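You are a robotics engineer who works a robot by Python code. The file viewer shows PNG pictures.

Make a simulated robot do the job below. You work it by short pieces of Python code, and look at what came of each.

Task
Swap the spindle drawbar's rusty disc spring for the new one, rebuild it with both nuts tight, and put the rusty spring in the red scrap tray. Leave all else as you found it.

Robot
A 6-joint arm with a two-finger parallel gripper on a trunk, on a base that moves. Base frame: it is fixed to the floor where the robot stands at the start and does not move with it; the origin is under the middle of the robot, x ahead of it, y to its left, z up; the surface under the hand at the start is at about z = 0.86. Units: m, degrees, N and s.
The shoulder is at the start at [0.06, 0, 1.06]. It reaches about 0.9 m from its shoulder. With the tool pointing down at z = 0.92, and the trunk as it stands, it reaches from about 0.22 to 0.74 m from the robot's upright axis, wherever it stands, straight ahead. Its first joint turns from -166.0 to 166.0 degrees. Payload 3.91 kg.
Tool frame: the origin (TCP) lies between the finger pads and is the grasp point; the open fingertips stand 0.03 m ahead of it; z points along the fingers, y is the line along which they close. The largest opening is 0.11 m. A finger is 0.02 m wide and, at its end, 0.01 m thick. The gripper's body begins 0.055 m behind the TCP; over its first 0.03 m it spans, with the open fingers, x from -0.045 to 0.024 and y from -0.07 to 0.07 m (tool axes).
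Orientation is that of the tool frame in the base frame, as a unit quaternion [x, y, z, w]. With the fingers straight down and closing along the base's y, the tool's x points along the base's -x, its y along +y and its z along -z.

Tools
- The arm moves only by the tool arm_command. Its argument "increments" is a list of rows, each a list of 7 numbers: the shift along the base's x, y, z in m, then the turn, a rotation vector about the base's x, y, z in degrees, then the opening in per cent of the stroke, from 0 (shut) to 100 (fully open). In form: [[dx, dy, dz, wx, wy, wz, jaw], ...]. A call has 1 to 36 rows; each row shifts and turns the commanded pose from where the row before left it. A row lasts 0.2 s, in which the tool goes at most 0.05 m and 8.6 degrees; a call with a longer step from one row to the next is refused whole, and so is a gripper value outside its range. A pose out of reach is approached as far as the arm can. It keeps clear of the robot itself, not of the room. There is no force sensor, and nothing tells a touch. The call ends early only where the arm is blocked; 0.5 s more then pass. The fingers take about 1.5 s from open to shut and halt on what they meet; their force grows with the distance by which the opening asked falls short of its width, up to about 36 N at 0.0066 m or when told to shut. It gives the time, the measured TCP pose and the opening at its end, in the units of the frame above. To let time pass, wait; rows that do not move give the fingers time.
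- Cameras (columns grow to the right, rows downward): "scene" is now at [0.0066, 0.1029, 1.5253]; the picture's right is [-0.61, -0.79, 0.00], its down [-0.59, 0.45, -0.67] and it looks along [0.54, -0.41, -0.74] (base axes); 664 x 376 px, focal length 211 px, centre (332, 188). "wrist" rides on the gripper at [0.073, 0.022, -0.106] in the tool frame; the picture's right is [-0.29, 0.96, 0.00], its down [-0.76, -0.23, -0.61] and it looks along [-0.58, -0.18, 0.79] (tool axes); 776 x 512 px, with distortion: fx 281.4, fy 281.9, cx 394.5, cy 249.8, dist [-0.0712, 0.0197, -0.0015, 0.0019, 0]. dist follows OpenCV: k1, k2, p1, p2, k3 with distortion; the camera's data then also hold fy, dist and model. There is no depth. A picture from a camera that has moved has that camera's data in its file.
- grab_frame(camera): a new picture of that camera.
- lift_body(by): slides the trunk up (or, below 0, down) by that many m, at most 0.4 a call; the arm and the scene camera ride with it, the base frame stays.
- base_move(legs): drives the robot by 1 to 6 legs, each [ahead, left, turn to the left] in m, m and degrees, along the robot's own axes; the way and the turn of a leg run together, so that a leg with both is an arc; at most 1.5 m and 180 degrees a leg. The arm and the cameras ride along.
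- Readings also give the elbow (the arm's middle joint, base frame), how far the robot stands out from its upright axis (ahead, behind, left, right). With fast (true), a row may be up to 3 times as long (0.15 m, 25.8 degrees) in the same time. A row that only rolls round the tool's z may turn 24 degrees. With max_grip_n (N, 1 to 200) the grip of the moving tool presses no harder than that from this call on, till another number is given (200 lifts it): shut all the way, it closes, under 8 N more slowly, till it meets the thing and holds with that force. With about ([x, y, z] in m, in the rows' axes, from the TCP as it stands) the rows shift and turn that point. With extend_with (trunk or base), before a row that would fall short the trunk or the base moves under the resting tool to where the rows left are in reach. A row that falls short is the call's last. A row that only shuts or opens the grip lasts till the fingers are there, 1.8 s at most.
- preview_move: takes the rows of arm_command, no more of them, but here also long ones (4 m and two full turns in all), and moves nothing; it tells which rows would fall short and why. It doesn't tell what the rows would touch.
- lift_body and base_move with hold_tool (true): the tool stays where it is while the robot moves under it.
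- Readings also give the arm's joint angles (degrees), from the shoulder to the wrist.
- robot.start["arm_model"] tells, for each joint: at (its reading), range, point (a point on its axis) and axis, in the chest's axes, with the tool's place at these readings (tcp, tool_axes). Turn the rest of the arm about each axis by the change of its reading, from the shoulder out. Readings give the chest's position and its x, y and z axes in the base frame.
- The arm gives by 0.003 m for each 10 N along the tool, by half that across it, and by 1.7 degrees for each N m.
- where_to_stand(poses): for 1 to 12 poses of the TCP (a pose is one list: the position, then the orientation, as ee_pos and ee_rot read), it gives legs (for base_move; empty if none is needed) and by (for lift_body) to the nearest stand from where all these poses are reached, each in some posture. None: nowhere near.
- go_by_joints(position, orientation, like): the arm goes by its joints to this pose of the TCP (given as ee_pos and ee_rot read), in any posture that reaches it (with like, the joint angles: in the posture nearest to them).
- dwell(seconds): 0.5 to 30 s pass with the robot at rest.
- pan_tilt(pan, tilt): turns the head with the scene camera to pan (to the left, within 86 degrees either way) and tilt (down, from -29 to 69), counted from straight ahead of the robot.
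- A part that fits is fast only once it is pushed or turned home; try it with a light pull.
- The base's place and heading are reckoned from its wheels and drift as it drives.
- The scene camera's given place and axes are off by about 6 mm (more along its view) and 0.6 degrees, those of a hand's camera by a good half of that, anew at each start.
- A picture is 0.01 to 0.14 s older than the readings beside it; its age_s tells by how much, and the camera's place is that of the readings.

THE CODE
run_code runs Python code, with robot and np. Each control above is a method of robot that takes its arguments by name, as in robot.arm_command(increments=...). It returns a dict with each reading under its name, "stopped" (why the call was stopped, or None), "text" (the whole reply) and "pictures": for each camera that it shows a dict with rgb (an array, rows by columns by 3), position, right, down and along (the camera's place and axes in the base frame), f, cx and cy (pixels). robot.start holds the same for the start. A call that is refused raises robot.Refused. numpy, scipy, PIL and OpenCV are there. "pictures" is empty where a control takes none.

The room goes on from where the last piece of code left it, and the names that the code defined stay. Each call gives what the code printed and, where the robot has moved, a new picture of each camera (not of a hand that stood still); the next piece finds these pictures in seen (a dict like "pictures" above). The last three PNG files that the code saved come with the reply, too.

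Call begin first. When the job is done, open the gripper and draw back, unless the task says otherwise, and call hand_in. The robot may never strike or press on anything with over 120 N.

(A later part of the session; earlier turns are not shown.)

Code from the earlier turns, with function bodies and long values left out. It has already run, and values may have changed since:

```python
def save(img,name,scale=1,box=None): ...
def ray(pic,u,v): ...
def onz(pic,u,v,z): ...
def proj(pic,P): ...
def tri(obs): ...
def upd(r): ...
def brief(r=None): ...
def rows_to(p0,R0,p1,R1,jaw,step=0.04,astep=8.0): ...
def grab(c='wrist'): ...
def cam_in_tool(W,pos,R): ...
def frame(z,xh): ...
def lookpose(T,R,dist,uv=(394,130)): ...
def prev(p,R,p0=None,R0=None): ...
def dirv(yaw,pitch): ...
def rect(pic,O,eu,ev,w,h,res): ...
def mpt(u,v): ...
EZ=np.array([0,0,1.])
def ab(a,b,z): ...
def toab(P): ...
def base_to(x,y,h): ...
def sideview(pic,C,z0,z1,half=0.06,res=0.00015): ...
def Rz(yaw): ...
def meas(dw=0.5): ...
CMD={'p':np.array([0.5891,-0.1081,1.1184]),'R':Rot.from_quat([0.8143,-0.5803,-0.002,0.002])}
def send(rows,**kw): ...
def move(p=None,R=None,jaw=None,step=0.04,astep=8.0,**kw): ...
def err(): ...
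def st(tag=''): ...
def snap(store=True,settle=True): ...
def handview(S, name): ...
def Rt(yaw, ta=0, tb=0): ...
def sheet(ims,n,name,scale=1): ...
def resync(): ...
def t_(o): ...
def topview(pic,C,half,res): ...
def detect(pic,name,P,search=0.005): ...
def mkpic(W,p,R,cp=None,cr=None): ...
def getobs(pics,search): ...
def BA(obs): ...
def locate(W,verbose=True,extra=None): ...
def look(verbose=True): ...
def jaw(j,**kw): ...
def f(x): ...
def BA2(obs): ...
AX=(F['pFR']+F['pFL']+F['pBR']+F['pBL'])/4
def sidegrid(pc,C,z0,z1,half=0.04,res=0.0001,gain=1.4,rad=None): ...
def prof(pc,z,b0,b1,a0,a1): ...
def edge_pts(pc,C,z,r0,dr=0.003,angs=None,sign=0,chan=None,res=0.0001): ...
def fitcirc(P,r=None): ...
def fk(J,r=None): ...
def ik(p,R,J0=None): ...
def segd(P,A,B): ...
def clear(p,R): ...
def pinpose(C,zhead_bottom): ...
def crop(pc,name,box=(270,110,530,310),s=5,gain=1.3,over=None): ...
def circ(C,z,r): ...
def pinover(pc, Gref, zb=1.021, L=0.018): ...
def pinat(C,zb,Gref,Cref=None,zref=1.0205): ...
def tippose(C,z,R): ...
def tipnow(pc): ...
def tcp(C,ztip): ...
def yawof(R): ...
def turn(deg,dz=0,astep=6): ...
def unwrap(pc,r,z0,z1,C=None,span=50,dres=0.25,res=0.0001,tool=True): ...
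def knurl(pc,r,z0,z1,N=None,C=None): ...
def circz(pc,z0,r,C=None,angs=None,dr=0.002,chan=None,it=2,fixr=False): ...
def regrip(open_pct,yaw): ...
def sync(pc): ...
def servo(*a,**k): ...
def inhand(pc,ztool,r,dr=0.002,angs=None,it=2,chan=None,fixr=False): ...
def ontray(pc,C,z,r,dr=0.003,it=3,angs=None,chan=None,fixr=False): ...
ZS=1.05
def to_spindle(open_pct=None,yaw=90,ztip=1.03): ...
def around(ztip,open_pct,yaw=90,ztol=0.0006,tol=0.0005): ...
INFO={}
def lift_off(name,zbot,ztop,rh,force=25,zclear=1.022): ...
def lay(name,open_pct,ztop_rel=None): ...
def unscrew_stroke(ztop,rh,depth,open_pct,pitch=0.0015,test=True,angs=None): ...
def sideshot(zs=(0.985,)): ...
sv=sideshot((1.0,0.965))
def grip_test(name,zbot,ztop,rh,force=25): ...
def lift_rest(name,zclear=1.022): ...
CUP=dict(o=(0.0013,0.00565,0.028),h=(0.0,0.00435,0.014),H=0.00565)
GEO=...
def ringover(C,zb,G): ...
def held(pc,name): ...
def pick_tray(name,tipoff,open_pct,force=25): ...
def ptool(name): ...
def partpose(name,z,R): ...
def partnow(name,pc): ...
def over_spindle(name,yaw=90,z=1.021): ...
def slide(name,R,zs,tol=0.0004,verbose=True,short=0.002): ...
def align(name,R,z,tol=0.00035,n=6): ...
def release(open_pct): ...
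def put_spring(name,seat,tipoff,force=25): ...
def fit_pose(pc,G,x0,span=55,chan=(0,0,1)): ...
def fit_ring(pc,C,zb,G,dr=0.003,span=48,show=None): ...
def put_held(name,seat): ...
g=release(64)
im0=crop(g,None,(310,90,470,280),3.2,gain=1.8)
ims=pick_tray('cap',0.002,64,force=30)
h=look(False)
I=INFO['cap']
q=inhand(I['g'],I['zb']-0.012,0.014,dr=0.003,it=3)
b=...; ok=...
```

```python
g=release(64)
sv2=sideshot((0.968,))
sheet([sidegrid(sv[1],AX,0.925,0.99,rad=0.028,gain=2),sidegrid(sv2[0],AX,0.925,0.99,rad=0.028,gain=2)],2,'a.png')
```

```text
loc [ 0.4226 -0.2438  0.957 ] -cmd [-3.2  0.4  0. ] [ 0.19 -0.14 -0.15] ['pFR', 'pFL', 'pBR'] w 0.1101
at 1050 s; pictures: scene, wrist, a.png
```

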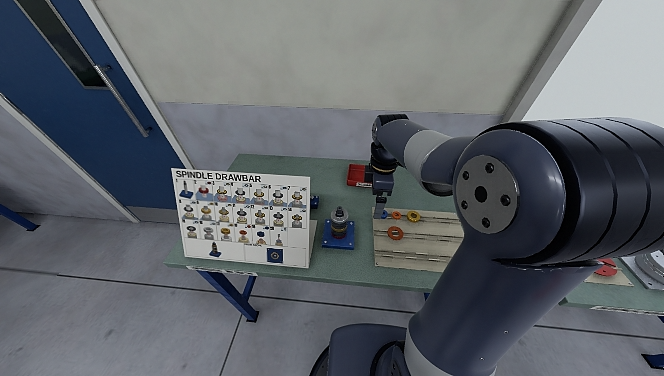

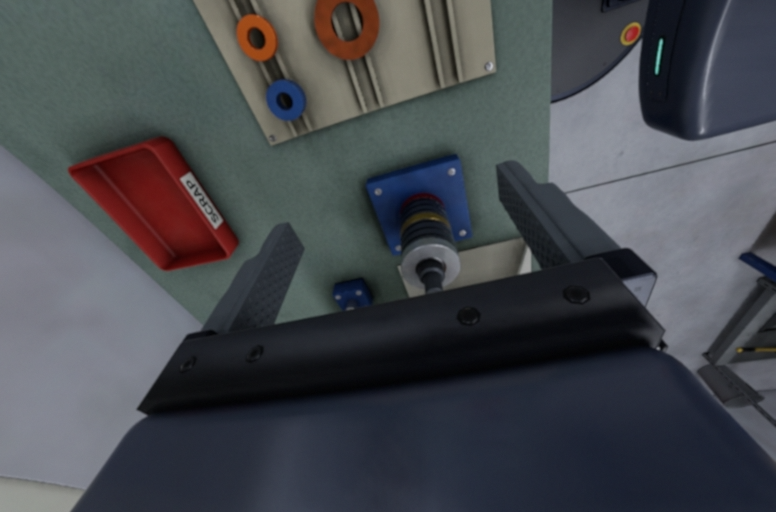

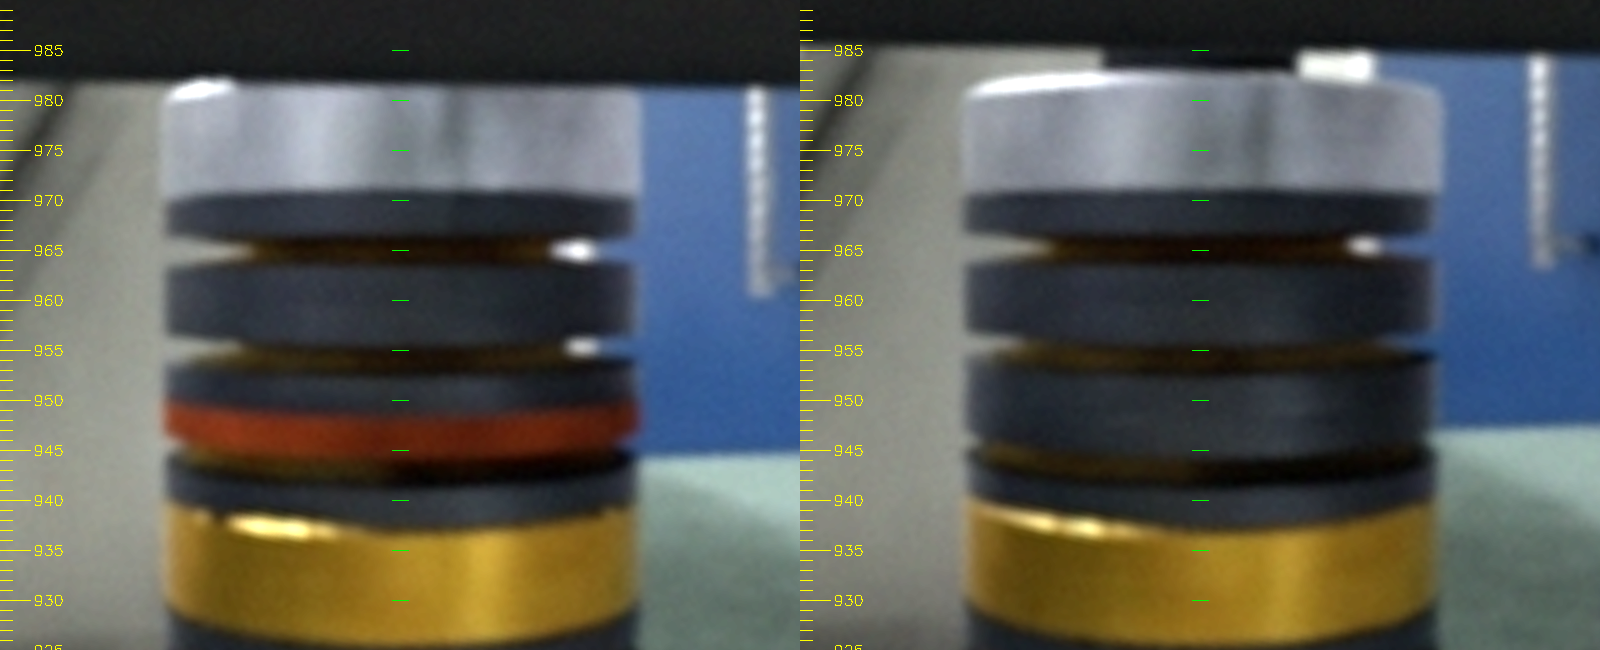

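```python
_fit_outer=fit_ring
def fit_ring(pc,C,zb,G,dr=0.003,span=48,show=None):
    if G.get('hole'):
        return ontray(pc,C,zb+G['h'][1],G['h'][2],dr=dr,it=3,chan=G['hole'])
    return _fit_outer(pc,C,zb,G,dr,span)
GEO['brass']['hole']=(1,0.3,-1); GEO['orange']['hole']=(1,0,-0.7); GEO['blue']['hole']=(-0.5,0,1)
ims=pick_tray('brass',0.0017,56,force=200)
h=look(False); I=INFO['brass']; print(fit_pose(h,GEO['brass'],[I['x']*1e3,I['y']*1e3,I['zb']*1e3,0],chan=(0,0,1))[:2], inhand(I['g'],I['zb']-0.014,0.012))
sheet(ims,3,'a.png')
```

```text
seen at [ 0.5239 -0.4706  0.    ] 11.97 0.16
 err [-0.4 -0.1 -0.1] 3 11.88 0.15
 gripped w 0.0471 in tool [ 0.21  0.4  31.8 ] 11.91 0.19
 lifted w 0.0471 in tool [ 0.6   0.83 31.8 ] 12.21 0.18
(array([-0.1202,  0.2558, 32.0306,  2.6702]), np.float64(0.21680360092273204)) (array([ 0.17,  0.45, 17.8 ]), 11.89, 0.1)
at 1064 s; pictures: scene, wrist, a.png
```

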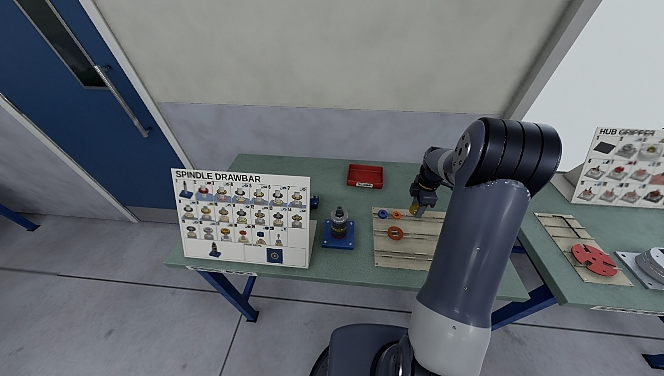

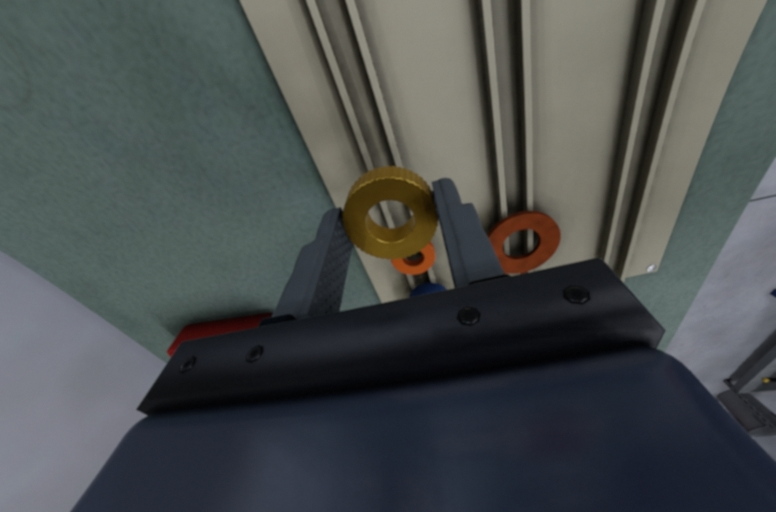

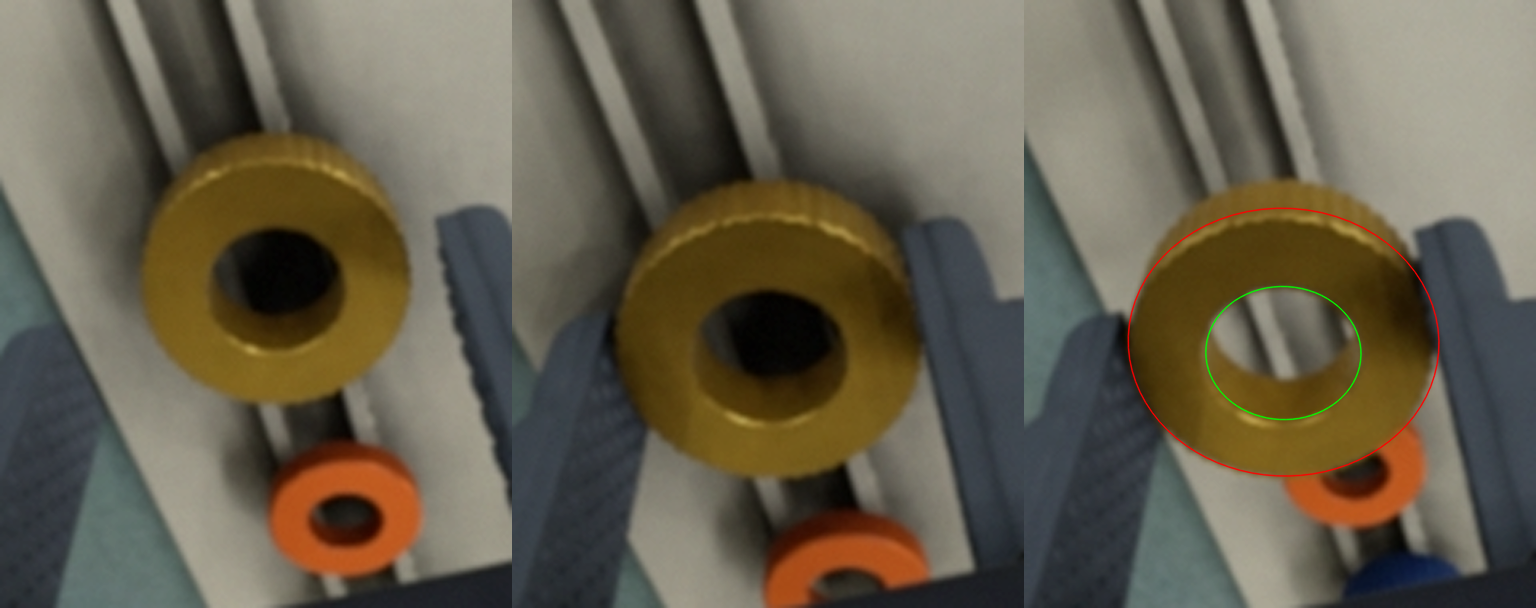

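```python
I['x']=0.0001;I['y']=0.00035
R=over_spindle('brass',yaw=180); a=align('brass',R,1.020,tol=0.0006,n=4)
b,ok=slide('brass',R,[1.012,1.004,0.999])
b=align('brass',R,0.998)
b,ok=slide('brass',R,[0.995,0.9925,0.990,0.9875],short=0.0016)
crop(b,'a.png',(310,130,470,300),4,gain=1.0,over=ringover(partnow('brass',b),partnow('brass',b)[2],GEO['brass']));
```

```text
servo 2 first [ 0.3 -0.1 -0.6] last [ 0.3 -0.1 -0.4] rot [0.21 0.16 0.29] n 6
  to 1012.0: z 1012.7 off [-0.1 -0.6] w 0.0471
  to 1004.0: z 1004.2 off [0.1 0.4] w 0.0471
  to 999.0: z 998.7 off [ 0.1 -0.1] w 0.0471
  servo 1 first [-0.1  0.  -0.7] last [ 0.1  0.3 -0.5] rot [-0.26  0.16 -0.2 ] n 6
  to 995.0: z 995.0 off [0.5 0.2] w 0.0471
  to 992.5: z 993.0 off [ 0.4 -0.1] w 0.0471
  to 990.0: z 990.0 off [ 0.6 -0.3] w 0.0471
  to 987.5: z 990.1 off [ 0.6 -0.3] w 0.0471
  SHORT
at 1087 s; pictures: scene, wrist, a.png
```

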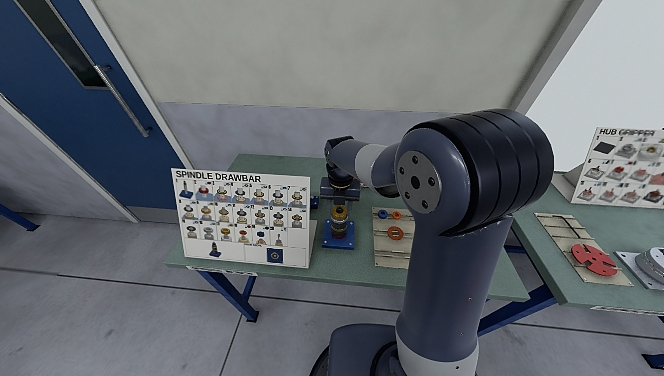

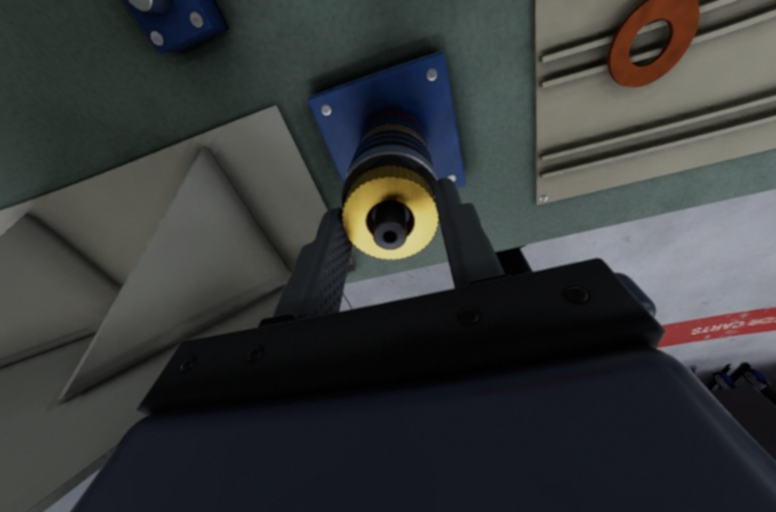

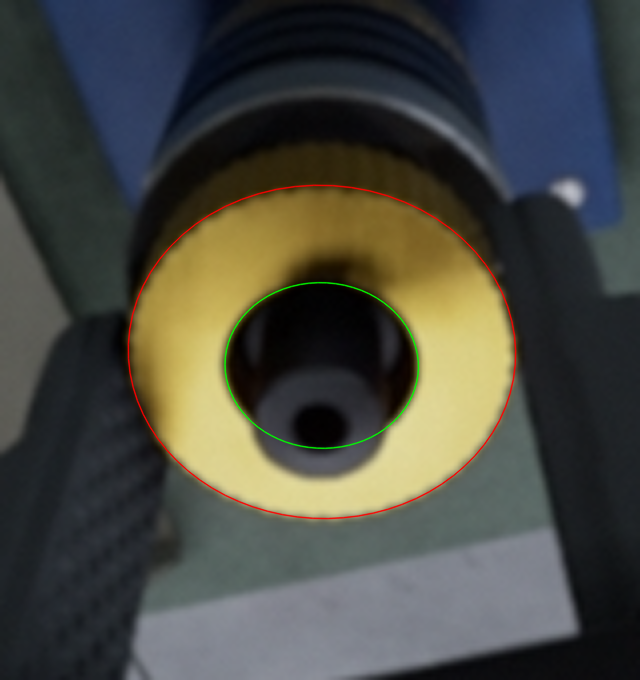

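```python
for k in range(3):
    turn(-60,-0.00025,astep=6); g=look(False); P=partnow('brass',g); print(round(yawof(g['R']),1),round(yawof(CMD['R']),1),'z',round(P[2]*1e3,2),np.round(toab(P-AX)[:2]*1e3,1),g['w'])
print(circz(g,P[2]+0.014,0.012,angs=np.arange(80,281,4)))
crop(g,'a.png',(310,130,470,300),4,gain=1.3,over=ringover(P,P[2],GEO['brass']));
```

```text
120.0 120.2 z 989.82 [ 0.3 -0.4] 0.0471
60.2 60.2 z 989.42 [-0.  0.] 0.0471
0.2 0.2 z 989.17 [-0.1  0.2] 0.0471
(np.float64(1002.69), np.float64(12.08), np.float64(0.03), np.float64(0.05))
at 1096 s; pictures: scene, wrist, a.png
```

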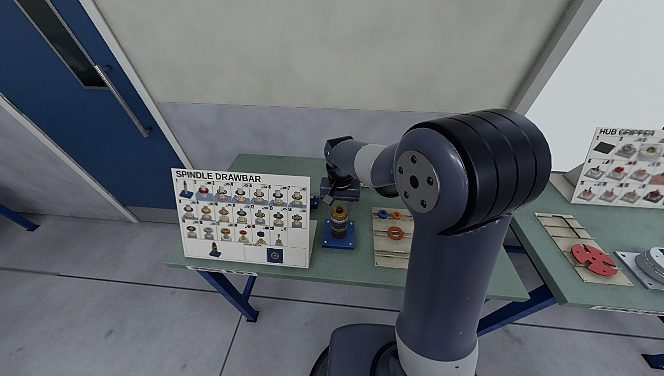

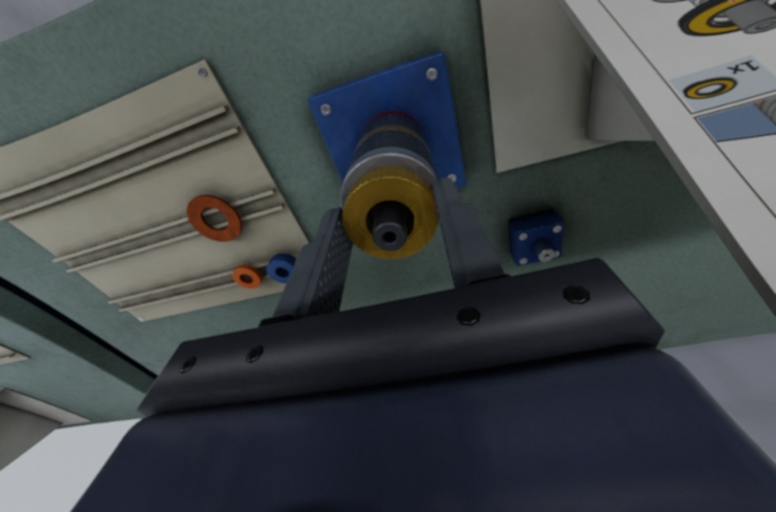

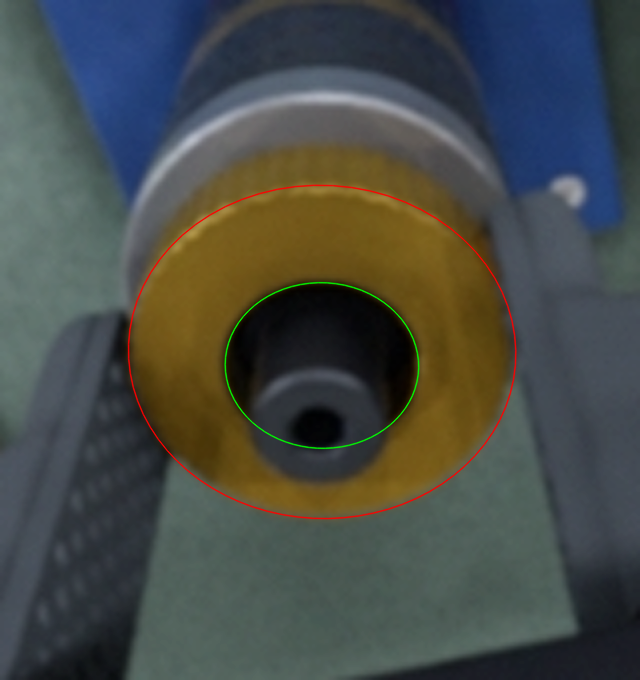

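```python
def screw_stroke(ztop,rh,depth,open_pct,angs=None,push=0.0,deg=180):
    regrip(open_pct,180)
    pc=servo(tcp(AX,ztop-depth),Rz(180),n=3,tol=0.0006,ztol=0.0009,verbose=False)
    jaw(0); a=look(False)
    if push: move(CMD['p']-EZ*push,step=0.002)
    turn(-deg,-0.0015*deg/360,astep=6); g=look(False)
    m=circz(g,ztop-0.00075,rh,angs=angs)
    print(' yaw %.1f (cmd %.1f) hand dz %.2f top %.2f r %.2f res %.2f w %s'%(yawof(g['R']),yawof(CMD['R']),(g['p']-a['p'])[2]*1e3,m[0],m[1],m[3],g['w']))
    return (m[0]*1e-3 if m[3]<0.3 else ztop-0.00075),g
zt=1.0027; nb=1; AB=np.arange(80,281,4)
while zt>0.9986 and nb<8:
    zt,g=screw_stroke(zt,0.012,0.0122,56,AB,push=0.001 if nb<2 else 0); nb+=1
print(nb,zt)
crop(g,'a.png',(310,130,470,300),4,gain=1.3);
```

```text
yaw -0.1 (cmd -0.1) hand dz -0.91 top 1001.90 r 12.17 res 0.04 w 0.0471
 yaw 0.1 (cmd 0.2) hand dz -0.96 top 1000.81 r 12.14 res 0.05 w 0.0472
 yaw -0.3 (cmd 0.0) hand dz -0.86 top 999.82 r 12.02 res 0.06 w 0.047
 yaw 0.1 (cmd 0.0) hand dz -0.94 top 999.32 r 12.04 res 0.04 w 0.0468
 yaw 0.0 (cmd 0.1) hand dz -1.05 top 998.34 r 12.01 res 0.06 w 0.047
6 0.99834
at 1162 s; pictures: scene, wrist, a.png
```

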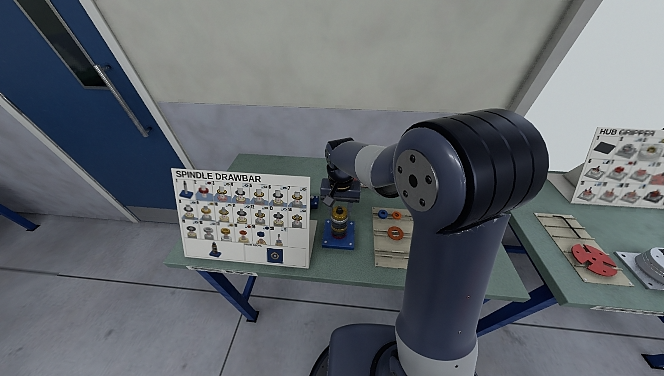

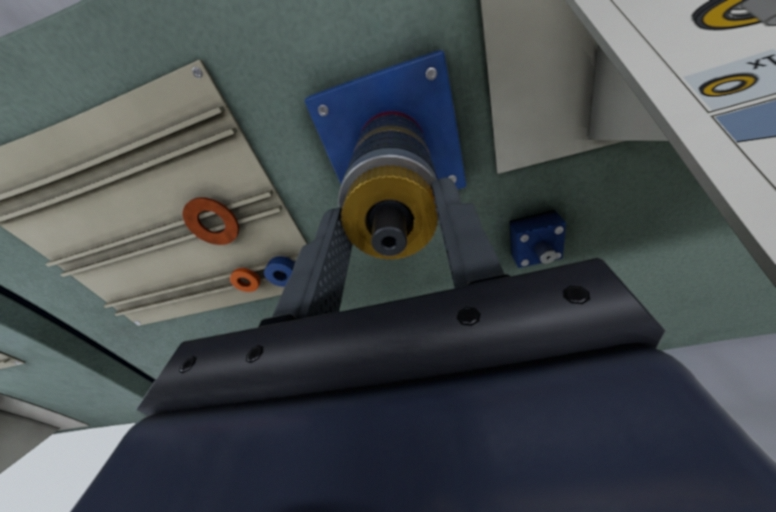

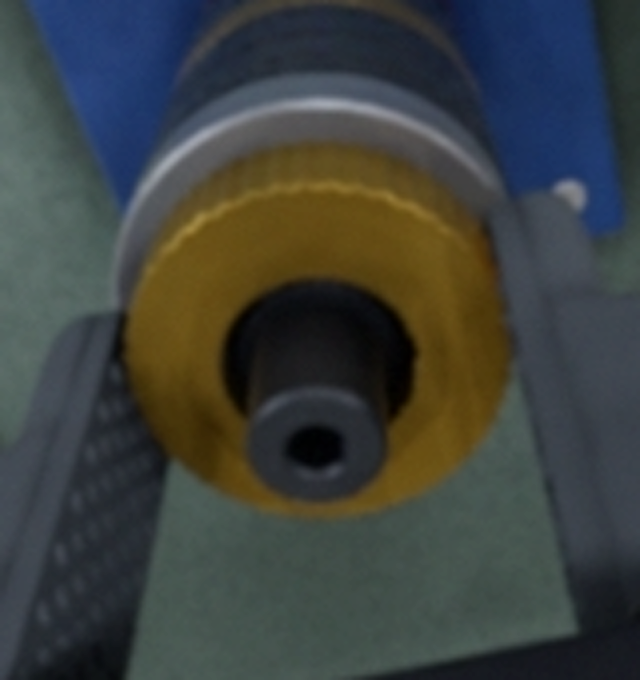

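```python
def fine_stroke(ztop,rh,depth,open_pct,r,N,step=17,angs=None,lagmax=1.0,start=180):
    regrip(open_pct,start)
    pc=servo(tcp(AX,ztop-depth),Rz(start),n=3,tol=0.0006,ztol=0.0009,verbose=False)
    jaw(0); g=look(False); y0=yawof(g['R']); tot=0; prev=knurl(g,r,ztop-0.011,ztop-0.002,N)[1]; per=360/N
    while y0-tot-step>-6:
        turn(-step,-0.0017*step/360,astep=6); tot+=step; g=look(False); k=knurl(g,r,ztop-0.011,ztop-0.002,N)
        lag=yawof(g['R'])-(y0-tot); d=(k[1]-prev+per/2)%per-per/2; prev=k[1]
        print('  turned %d lag %.2f knurl %.2f (d %.2f, amp %.3f) z %.2f w %s'%(tot,lag,k[1],d,k[2],g['p'][2]*1e3,g['w']))
        if lag>lagmax: return g,True
    return g,False
g,tight=fine_stroke(zt,0.012,0.0122,56,0.024,48,angs=AB); m=circz(g,zt,0.012,angs=AB); print(tight,m); zt=m[0]*1e-3
```

```text
turned 17 lag 0.07 knurl -3.15 (d 0.12, amp 0.029) z 1015.37 w 0.047
  turned 34 lag 0.16 knurl -3.40 (d -0.25, amp 0.028) z 1015.12 w 0.047
  turned 51 lag -0.25 knurl -2.91 (d 0.49, amp 0.020) z 1015.01 w 0.047
  turned 68 lag -0.22 knurl -2.81 (d 0.10, amp 0.016) z 1015.37 w 0.047
  turned 85 lag -0.13 knurl -2.64 (d 0.17, amp 0.015) z 1015.06 w 0.047
  turned 102 lag 0.09 knurl -2.41 (d 0.23, amp 0.013) z 1014.90 w 0.047
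  turned 119 lag 0.17 knurl -2.65 (d -0.24, amp 0.012) z 1014.92 w 0.047
  turned 136 lag 0.00 knurl -2.84 (d -0.19, amp 0.010) z 1015.07 w 0.047
  turned 153 lag 0.09 knurl -2.74 (d 0.10, amp 0.007) z 1014.79 w 0.047
  turned 170 lag -0.11 knurl -1.50 (d 1.24, amp 0.009) z 1014.62 w 0.047
False (np.float64(997.82), np.float64(12.05), np.float64(0.19), np.float64(0.06))
at 1182 s; pictures: scene, wrist
```

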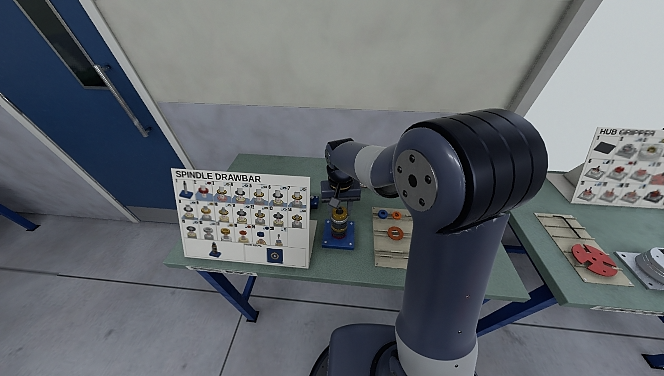

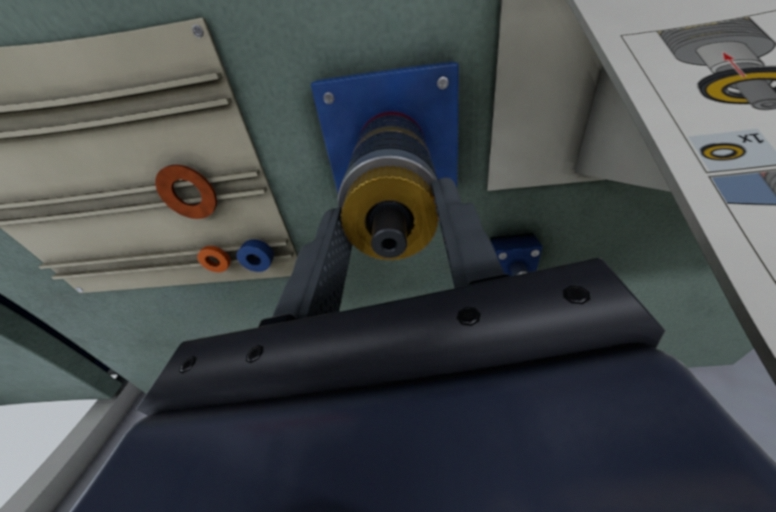

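```python
g,tight=fine_stroke(zt,0.012,0.0120,56,0.024,48,step=10,angs=AB,lagmax=0.7); m=circz(g,zt,0.012,angs=AB); print(tight,m,yawof(g['R'])); zt=m[0]*1e-3
```

```text
turned 10 lag 0.07 knurl -0.58 (d 0.02, amp 0.025) z 1015.77 w 0.0472
  turned 20 lag 0.24 knurl -0.54 (d 0.04, amp 0.027) z 1015.75 w 0.0472
  turned 30 lag 0.17 knurl -0.34 (d 0.20, amp 0.029) z 1015.60 w 0.0472
  turned 40 lag 0.18 knurl -0.21 (d 0.13, amp 0.023) z 1015.62 w 0.0472
  turned 50 lag 0.42 knurl 0.33 (d 0.54, amp 0.016) z 1015.53 w 0.0472
  turned 60 lag 0.06 knurl -0.21 (d -0.54, amp 0.015) z 1015.58 w 0.0472
  turned 70 lag 0.16 knurl 0.02 (d 0.23, amp 0.015) z 1015.48 w 0.0472
  turned 80 lag 0.36 knurl 0.49 (d 0.47, amp 0.014) z 1015.67 w 0.0472
  turned 90 lag 0.15 knurl 0.30 (d -0.19, amp 0.014) z 1015.06 w 0.0472
  turned 100 lag 0.02 knurl -0.02 (d -0.32, amp 0.013) z 1015.30 w 0.0472
  turned 110 lag 0.19 knurl 0.34 (d 0.36, amp 0.013) z 1015.45 w 0.0472
  turned 120 lag 0.08 knurl -0.15 (d -0.49, amp 0.011) z 1015.12 w 0.0472
  turned 130 lag 0.14 knurl 0.02 (d 0.17, amp 0.010) z 1015.34 w 0.0472
  turned 140 lag 0.25 knurl 0.43 (d 0.41, amp 0.008) z 1015.29 w 0.0472
  turned 150 lag 0.19 knurl -0.20 (d -0.63, amp 0.009) z 1014.86 w 0.0472
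  turned 160 lag 0.20 knurl 0.83 (d 1.03, amp 0.008) z 1014.98 w 0.0472
  turned 170 lag 0.27 knurl 1.26 (d 0.43, amp 0.009) z 1015.09 w 0.0472
  turned 180 lag 0.67 knurl 1.52 (d 0.26, amp 0.013) z 1014.98 w 0.0472
False (np.float64(996.9), np.float64(12.02), np.float64(0.15), np.float64(0.05)) 0.4657105675731924
at 1212 s; pictures: scene, wrist
```

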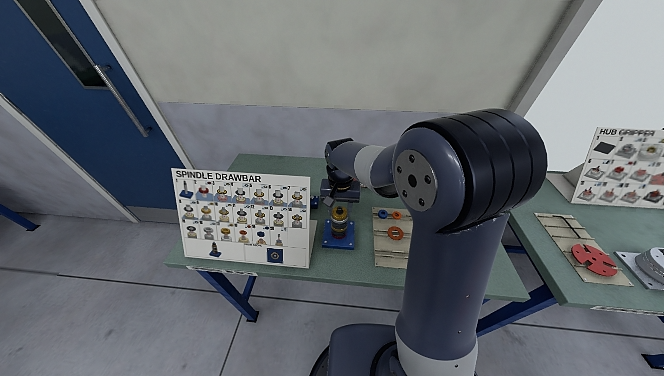

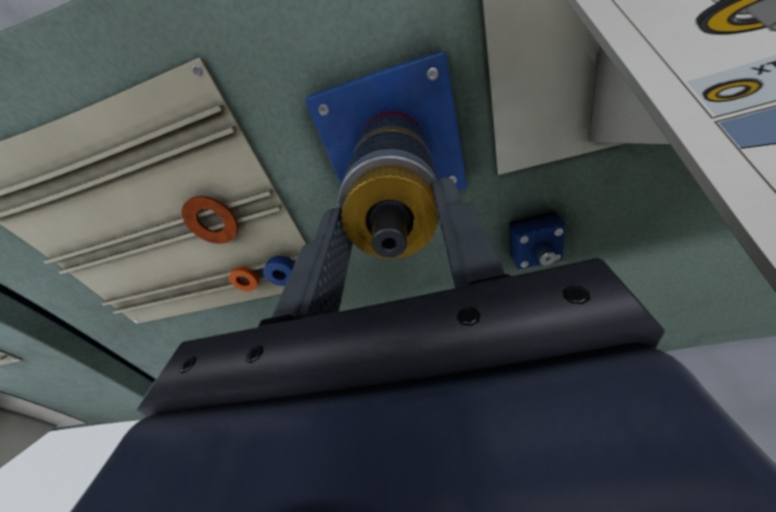

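```python
def tighten(ztop,depth,open_pct,r,N,start=150,step=3,maxdeg=45,lagmax=1.6):
    regrip(open_pct,start)
    pc=servo(tcp(AX,ztop-depth),Rz(start),n=3,tol=0.0005,ztol=0.0009,verbose=False)
    jaw(0); g=look(False); y0=yawof(g['R']); tot=0; prev=knurl(g,r,ztop-0.011,ztop-0.002,N)[1]; per=360/N; slip=0
    while tot<maxdeg:
        turn(-step,0,astep=3); tot+=step; g=look(False); k=knurl(g,r,ztop-0.011,ztop-0.002,N)
        lag=yawof(g['R'])-(y0-tot); d=(k[1]-prev+per/2)%per-per/2; prev=k[1]; slip+=d
        print('  asked %d lag %.2f slip %.2f nut turned %.1f (amp %.3f) z %.2f w %s'%(tot,lag,slip,tot-lag-slip,k[2],g['p'][2]*1e3,g['w']))
        if lag>lagmax or slip>5: return g,True
    return g,False
g,tight=tighten(0.997,0.0120,56,0.024,48); print(tight)
```

```text
asked 3 lag 0.35 slip -0.04 nut turned 2.7 (amp 0.032) z 1014.59 w 0.0473
  asked 6 lag 0.62 slip -0.01 nut turned 5.4 (amp 0.032) z 1014.56 w 0.0473
  asked 9 lag 0.61 slip 0.33 nut turned 8.1 (amp 0.029) z 1014.55 w 0.0473
  asked 12 lag 1.32 slip 0.80 nut turned 9.9 (amp 0.024) z 1014.62 w 0.0473
  asked 15 lag 1.23 slip 3.45 nut turned 10.3 (amp 0.024) z 1014.59 w 0.0471
  asked 18 lag 0.86 slip 0.14 nut turned 17.0 (amp 0.022) z 1014.69 w 0.0473
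  asked 21 lag 0.84 slip 2.74 nut turned 17.4 (amp 0.021) z 1014.64 w 0.047
  asked 24 lag 0.97 slip 5.76 nut turned 17.3 (amp 0.021) z 1014.71 w 0.047
True
at 1226 s; pictures: scene, wrist
```

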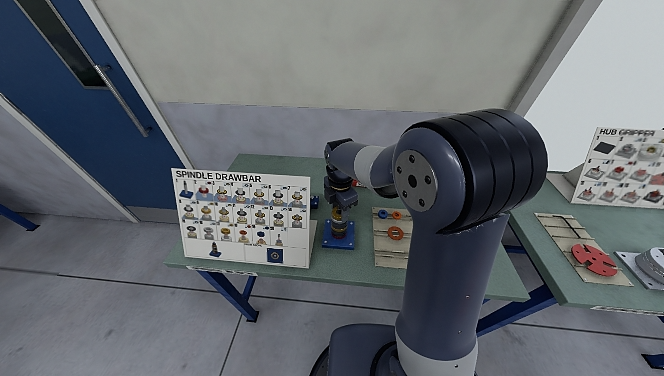

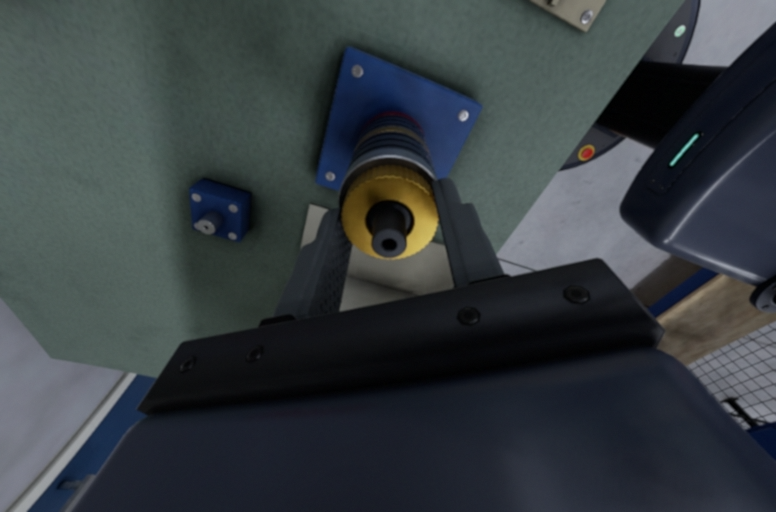

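```python
g,tight=tighten(0.997,0.0120,56,0.024,48,start=165,step=2,maxdeg=10); print(tight)
regrip(56,90); g=look(); sync(g); print(circz(g,0.997,0.012,angs=AB))
move(tcp(AX,ZS+0.005),step=0.025)
ims=pick_tray('orange',0.0012,45,force=25)
h=look(False); I=INFO['orange']; print(fit_pose(h,GEO['orange'],[I['x']*1e3,I['y']*1e3,I['zb']*1e3,0],chan=(-0.5,0,1))[:2], inhand(I['g'],I['zb']-0.008,0.0081), _fit_outer(h,h['p'],h['p'][2]-I['zb'],GEO['orange'])[1:])
sheet(ims,3,'a.png')
```

```text
asked 2 lag 0.55 slip 1.58 nut turned -0.1 (amp 0.030) z 1015.58 w 0.0472
  asked 4 lag 0.54 slip 3.71 nut turned -0.3 (amp 0.029) z 1015.51 w 0.0471
  asked 6 lag 0.76 slip 5.22 nut turned 0.0 (amp 0.029) z 1015.43 w 0.0472
True
loc [ 0.4265 -0.1929  1.0154] -cmd [ 0.5 -0.6  0.3] [0.06 0.12 0.27] ['pFR', 'pBR', 'tBL'] w 0.0613
(np.float64(996.82), np.float64(11.95), np.float64(-0.08), np.float64(0.08))
 seen at [ 0.5258 -0.4088  0.    ] 8.1 0.1
 err [-0.7 -0.1  0. ] 1 8.06 0.07
 gripped w 0.0324 in tool [ 0.23  0.52 30.63] 8.09 0.12
 lifted w 0.0327 in tool [ 0.26  0.67 30.63] 8.38 0.16
(array([ 0.1089,  0.3121, 30.6857,  0.5723]), np.float64(0.12405239747528335)) (array([ 0.35,  0.49, 22.63]), 8.07, 0.1) (16.69, 0.09)
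at 1247 s; pictures: scene, wrist, a.png
```

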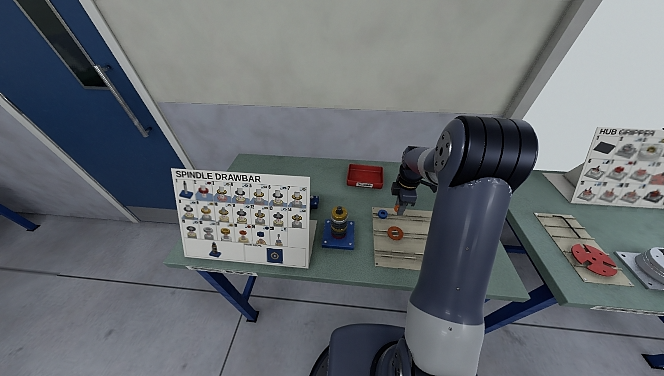

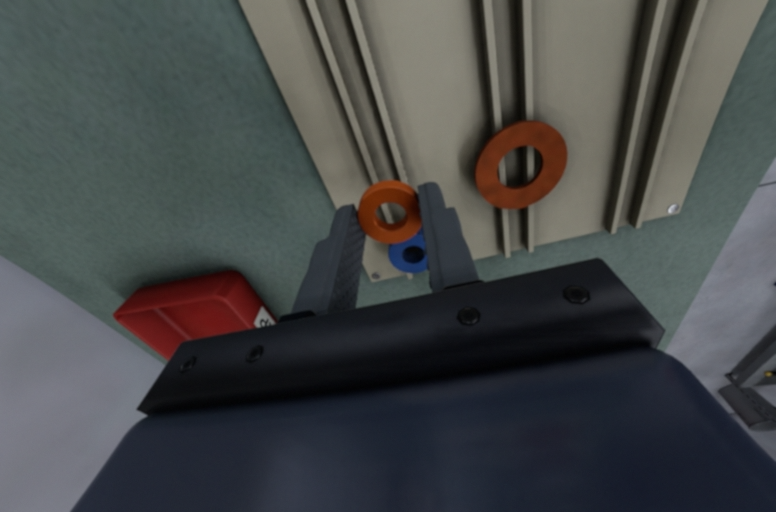

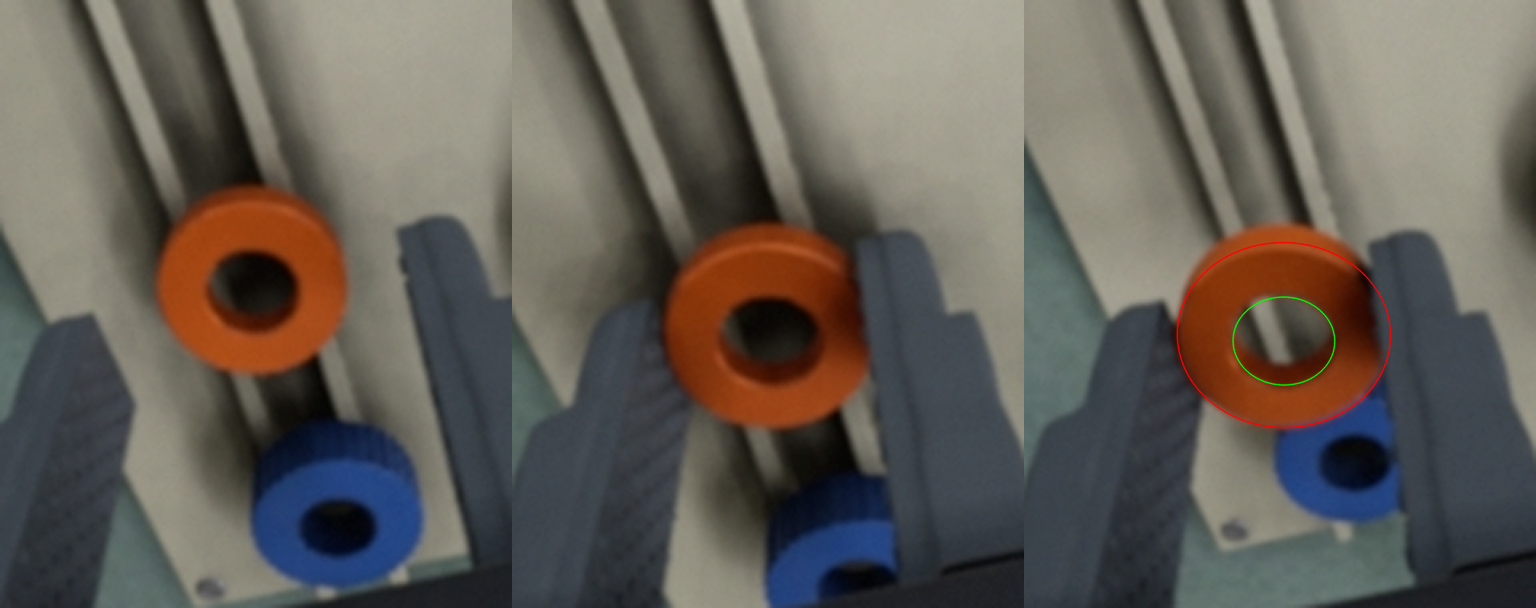

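```python
I['x']=0.0002;I['y']=0.00038
R=over_spindle('orange'); a=align('orange',R,1.018,tol=0.0003,n=8)
b,ok=slide('orange',R,[1.0155,1.013,1.009,1.004,1.000,0.9973],short=0.0016); print(ok)
sheet([crop(g,None,(330,150,450,280),6,gain=1.5,over=ringover(partnow('orange',g),partnow('orange',g)[2],GEO['orange'])) for g in (a,b)],2,'a.png')
```

```text
servo 8 first [-0.  -0.4 -2.4] last [-0.3  0.2 -0.6] rot [-0.13  0.35 -0.06] n 5
  to 1015.5: z 1015.4 off [ 0.7 -0.6] w 0.0327
  to 1013.0: z 1012.8 off [0.3 0.2] w 0.0327
  to 1009.0: z 1009.5 off [-0.1 -0.3] w 0.0327
  to 1004.0: z 1003.5 off [-0.2 -0.2] w 0.0327
  to 1000.0: z 1000.6 off [-0.1 -0.1] w 0.0327
  to 997.3: z 997.3 off [-0.3  0.2] w 0.0327
True
at 1268 s; pictures: scene, wrist, a.png
```

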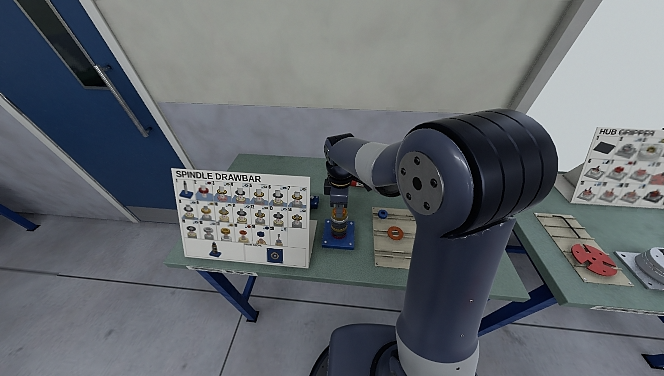

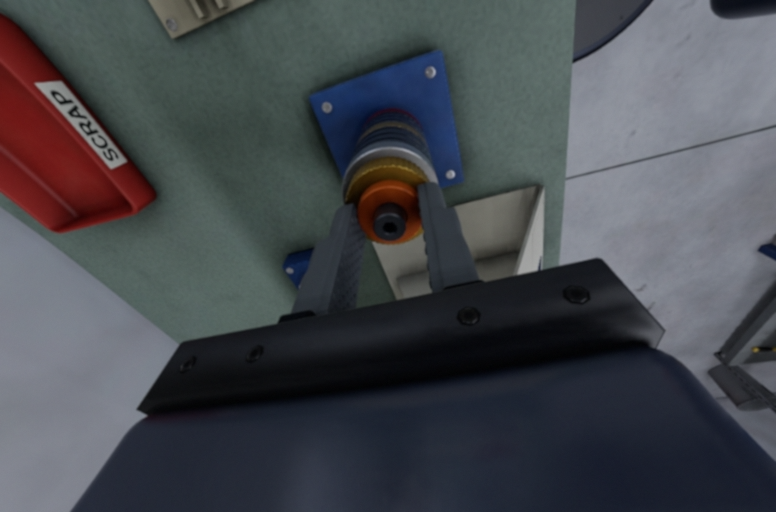

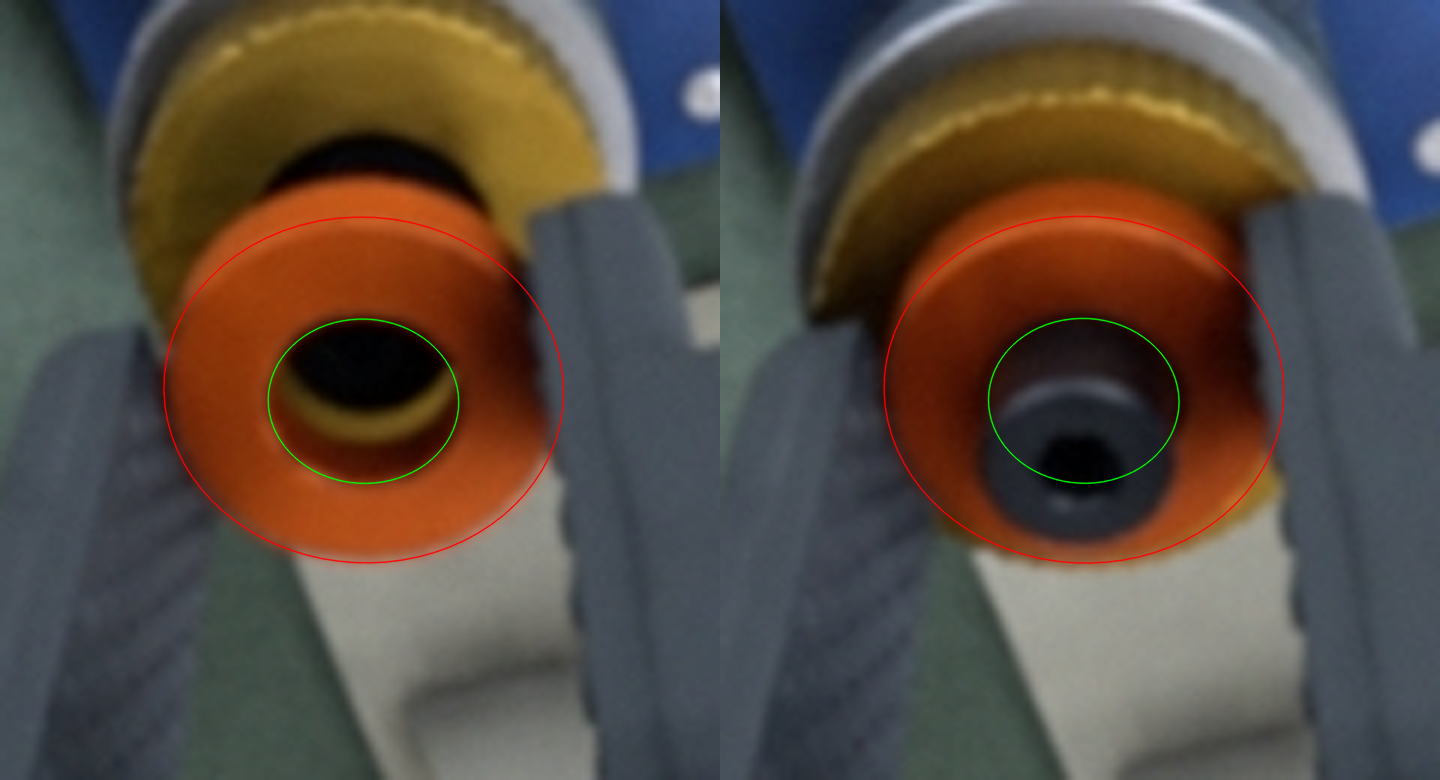

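```python
g=release(45); im0=crop(g,None,(310,110,470,300),3.2)
print(circz(g,1.005,0.008,angs=np.arange(110,250,4)))
ims=pick_tray('blue',0.0017,45,force=200)
h=look(False); I=INFO['blue']; print(fit_pose(h,GEO['blue'],[I['x']*1e3,I['y']*1e3,I['zb']*1e3,0],chan=(1,0,0))[:2], inhand(I['g'],I['zb']-0.014,0.0081))
sheet([im0]+ims[1:],3,'a.png')
```

```text
(np.float64(1006.36), np.float64(8.83), np.float64(-0.32), np.float64(0.04))
 seen at [ 0.5244 -0.3553  0.    ] 8.02 0.08
 err [ 0.4 -0.1  0. ] 1 8.15 0.05
 gripped w 0.0347 in tool [-0.75  0.01 30.83] 8.13 0.05
 lifted w 0.0347 in tool [-0.24  0.43 30.83] 8.62 0.2
(array([-0.7332, -0.0478, 30.7649,  0.6337]), np.float64(0.1340388463651758)) (array([-0.75,  0.08, 16.83]), 8.11, 0.1)
at 1282 s; pictures: scene, wrist, a.png
```

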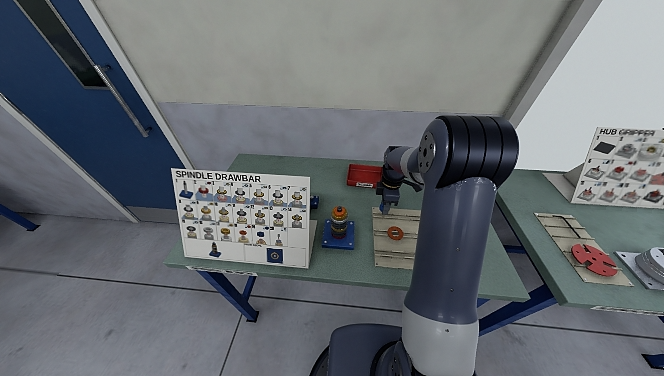

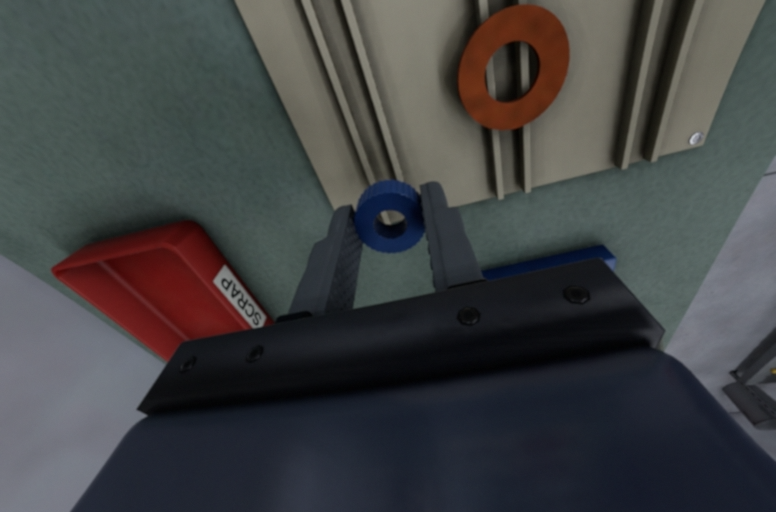

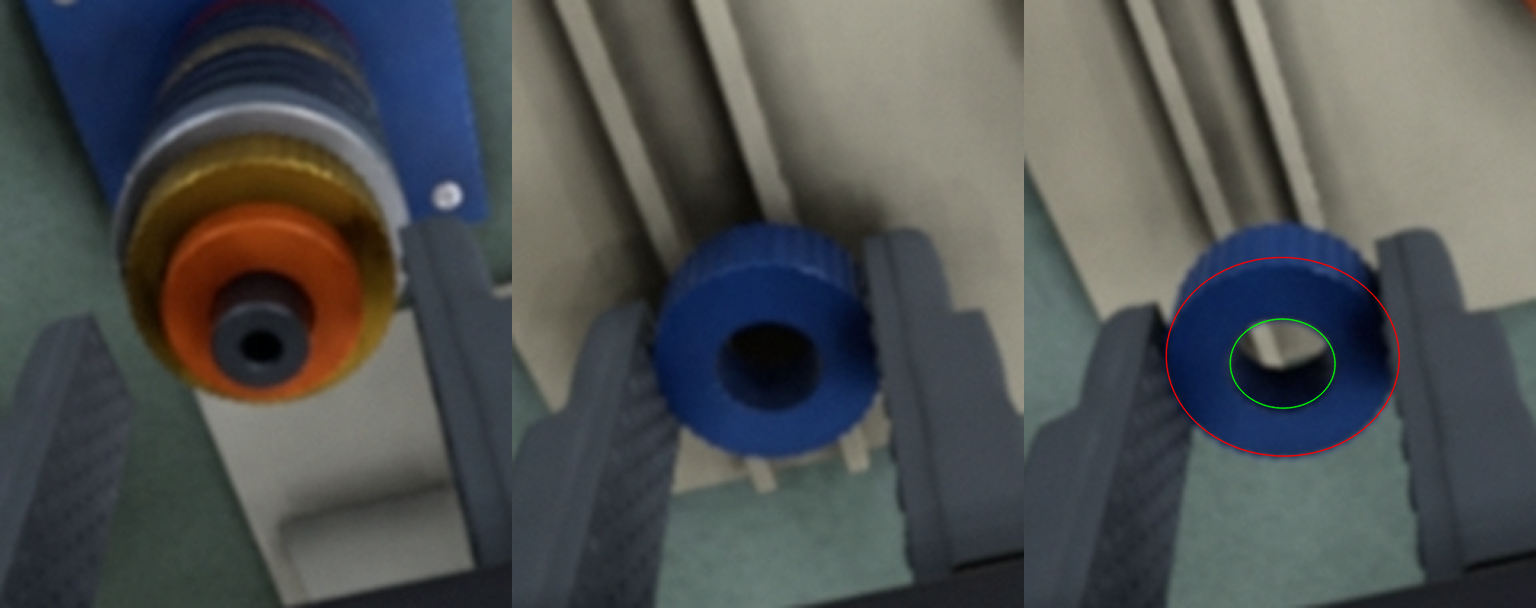

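```python
I['x']=-0.00074;I['y']=0.00005
R=over_spindle('blue',yaw=180); a=align('blue',R,1.018,tol=0.0003,n=8)
b,ok=slide('blue',R,[1.0155,1.0135,1.0115,1.0098],short=0.0015); print(ok)
sheet([crop(g,None,(330,150,450,280),6,gain=1.3,over=ringover(partnow('blue',g),partnow('blue',g)[2],GEO['blue'])) for g in (a,b)],2,'a.png')
```

```text
servo 2 first [ 0.   0.5 -2.7] last [-0.  -0.  -0.8] rot [-0.13  0.01  0.29] n 6
  to 1015.5: z 1015.5 off [ 0.6 -0.3] w 0.0347
  to 1013.5: z 1013.1 off [-0.6 -0.3] w 0.0347
  to 1011.5: z 1012.2 off [-0.1 -0.2] w 0.0347
  to 1009.8: z 1010.3 off [-0.3 -0.1] w 0.0347
True
at 1297 s; pictures: scene, wrist, a.png
```

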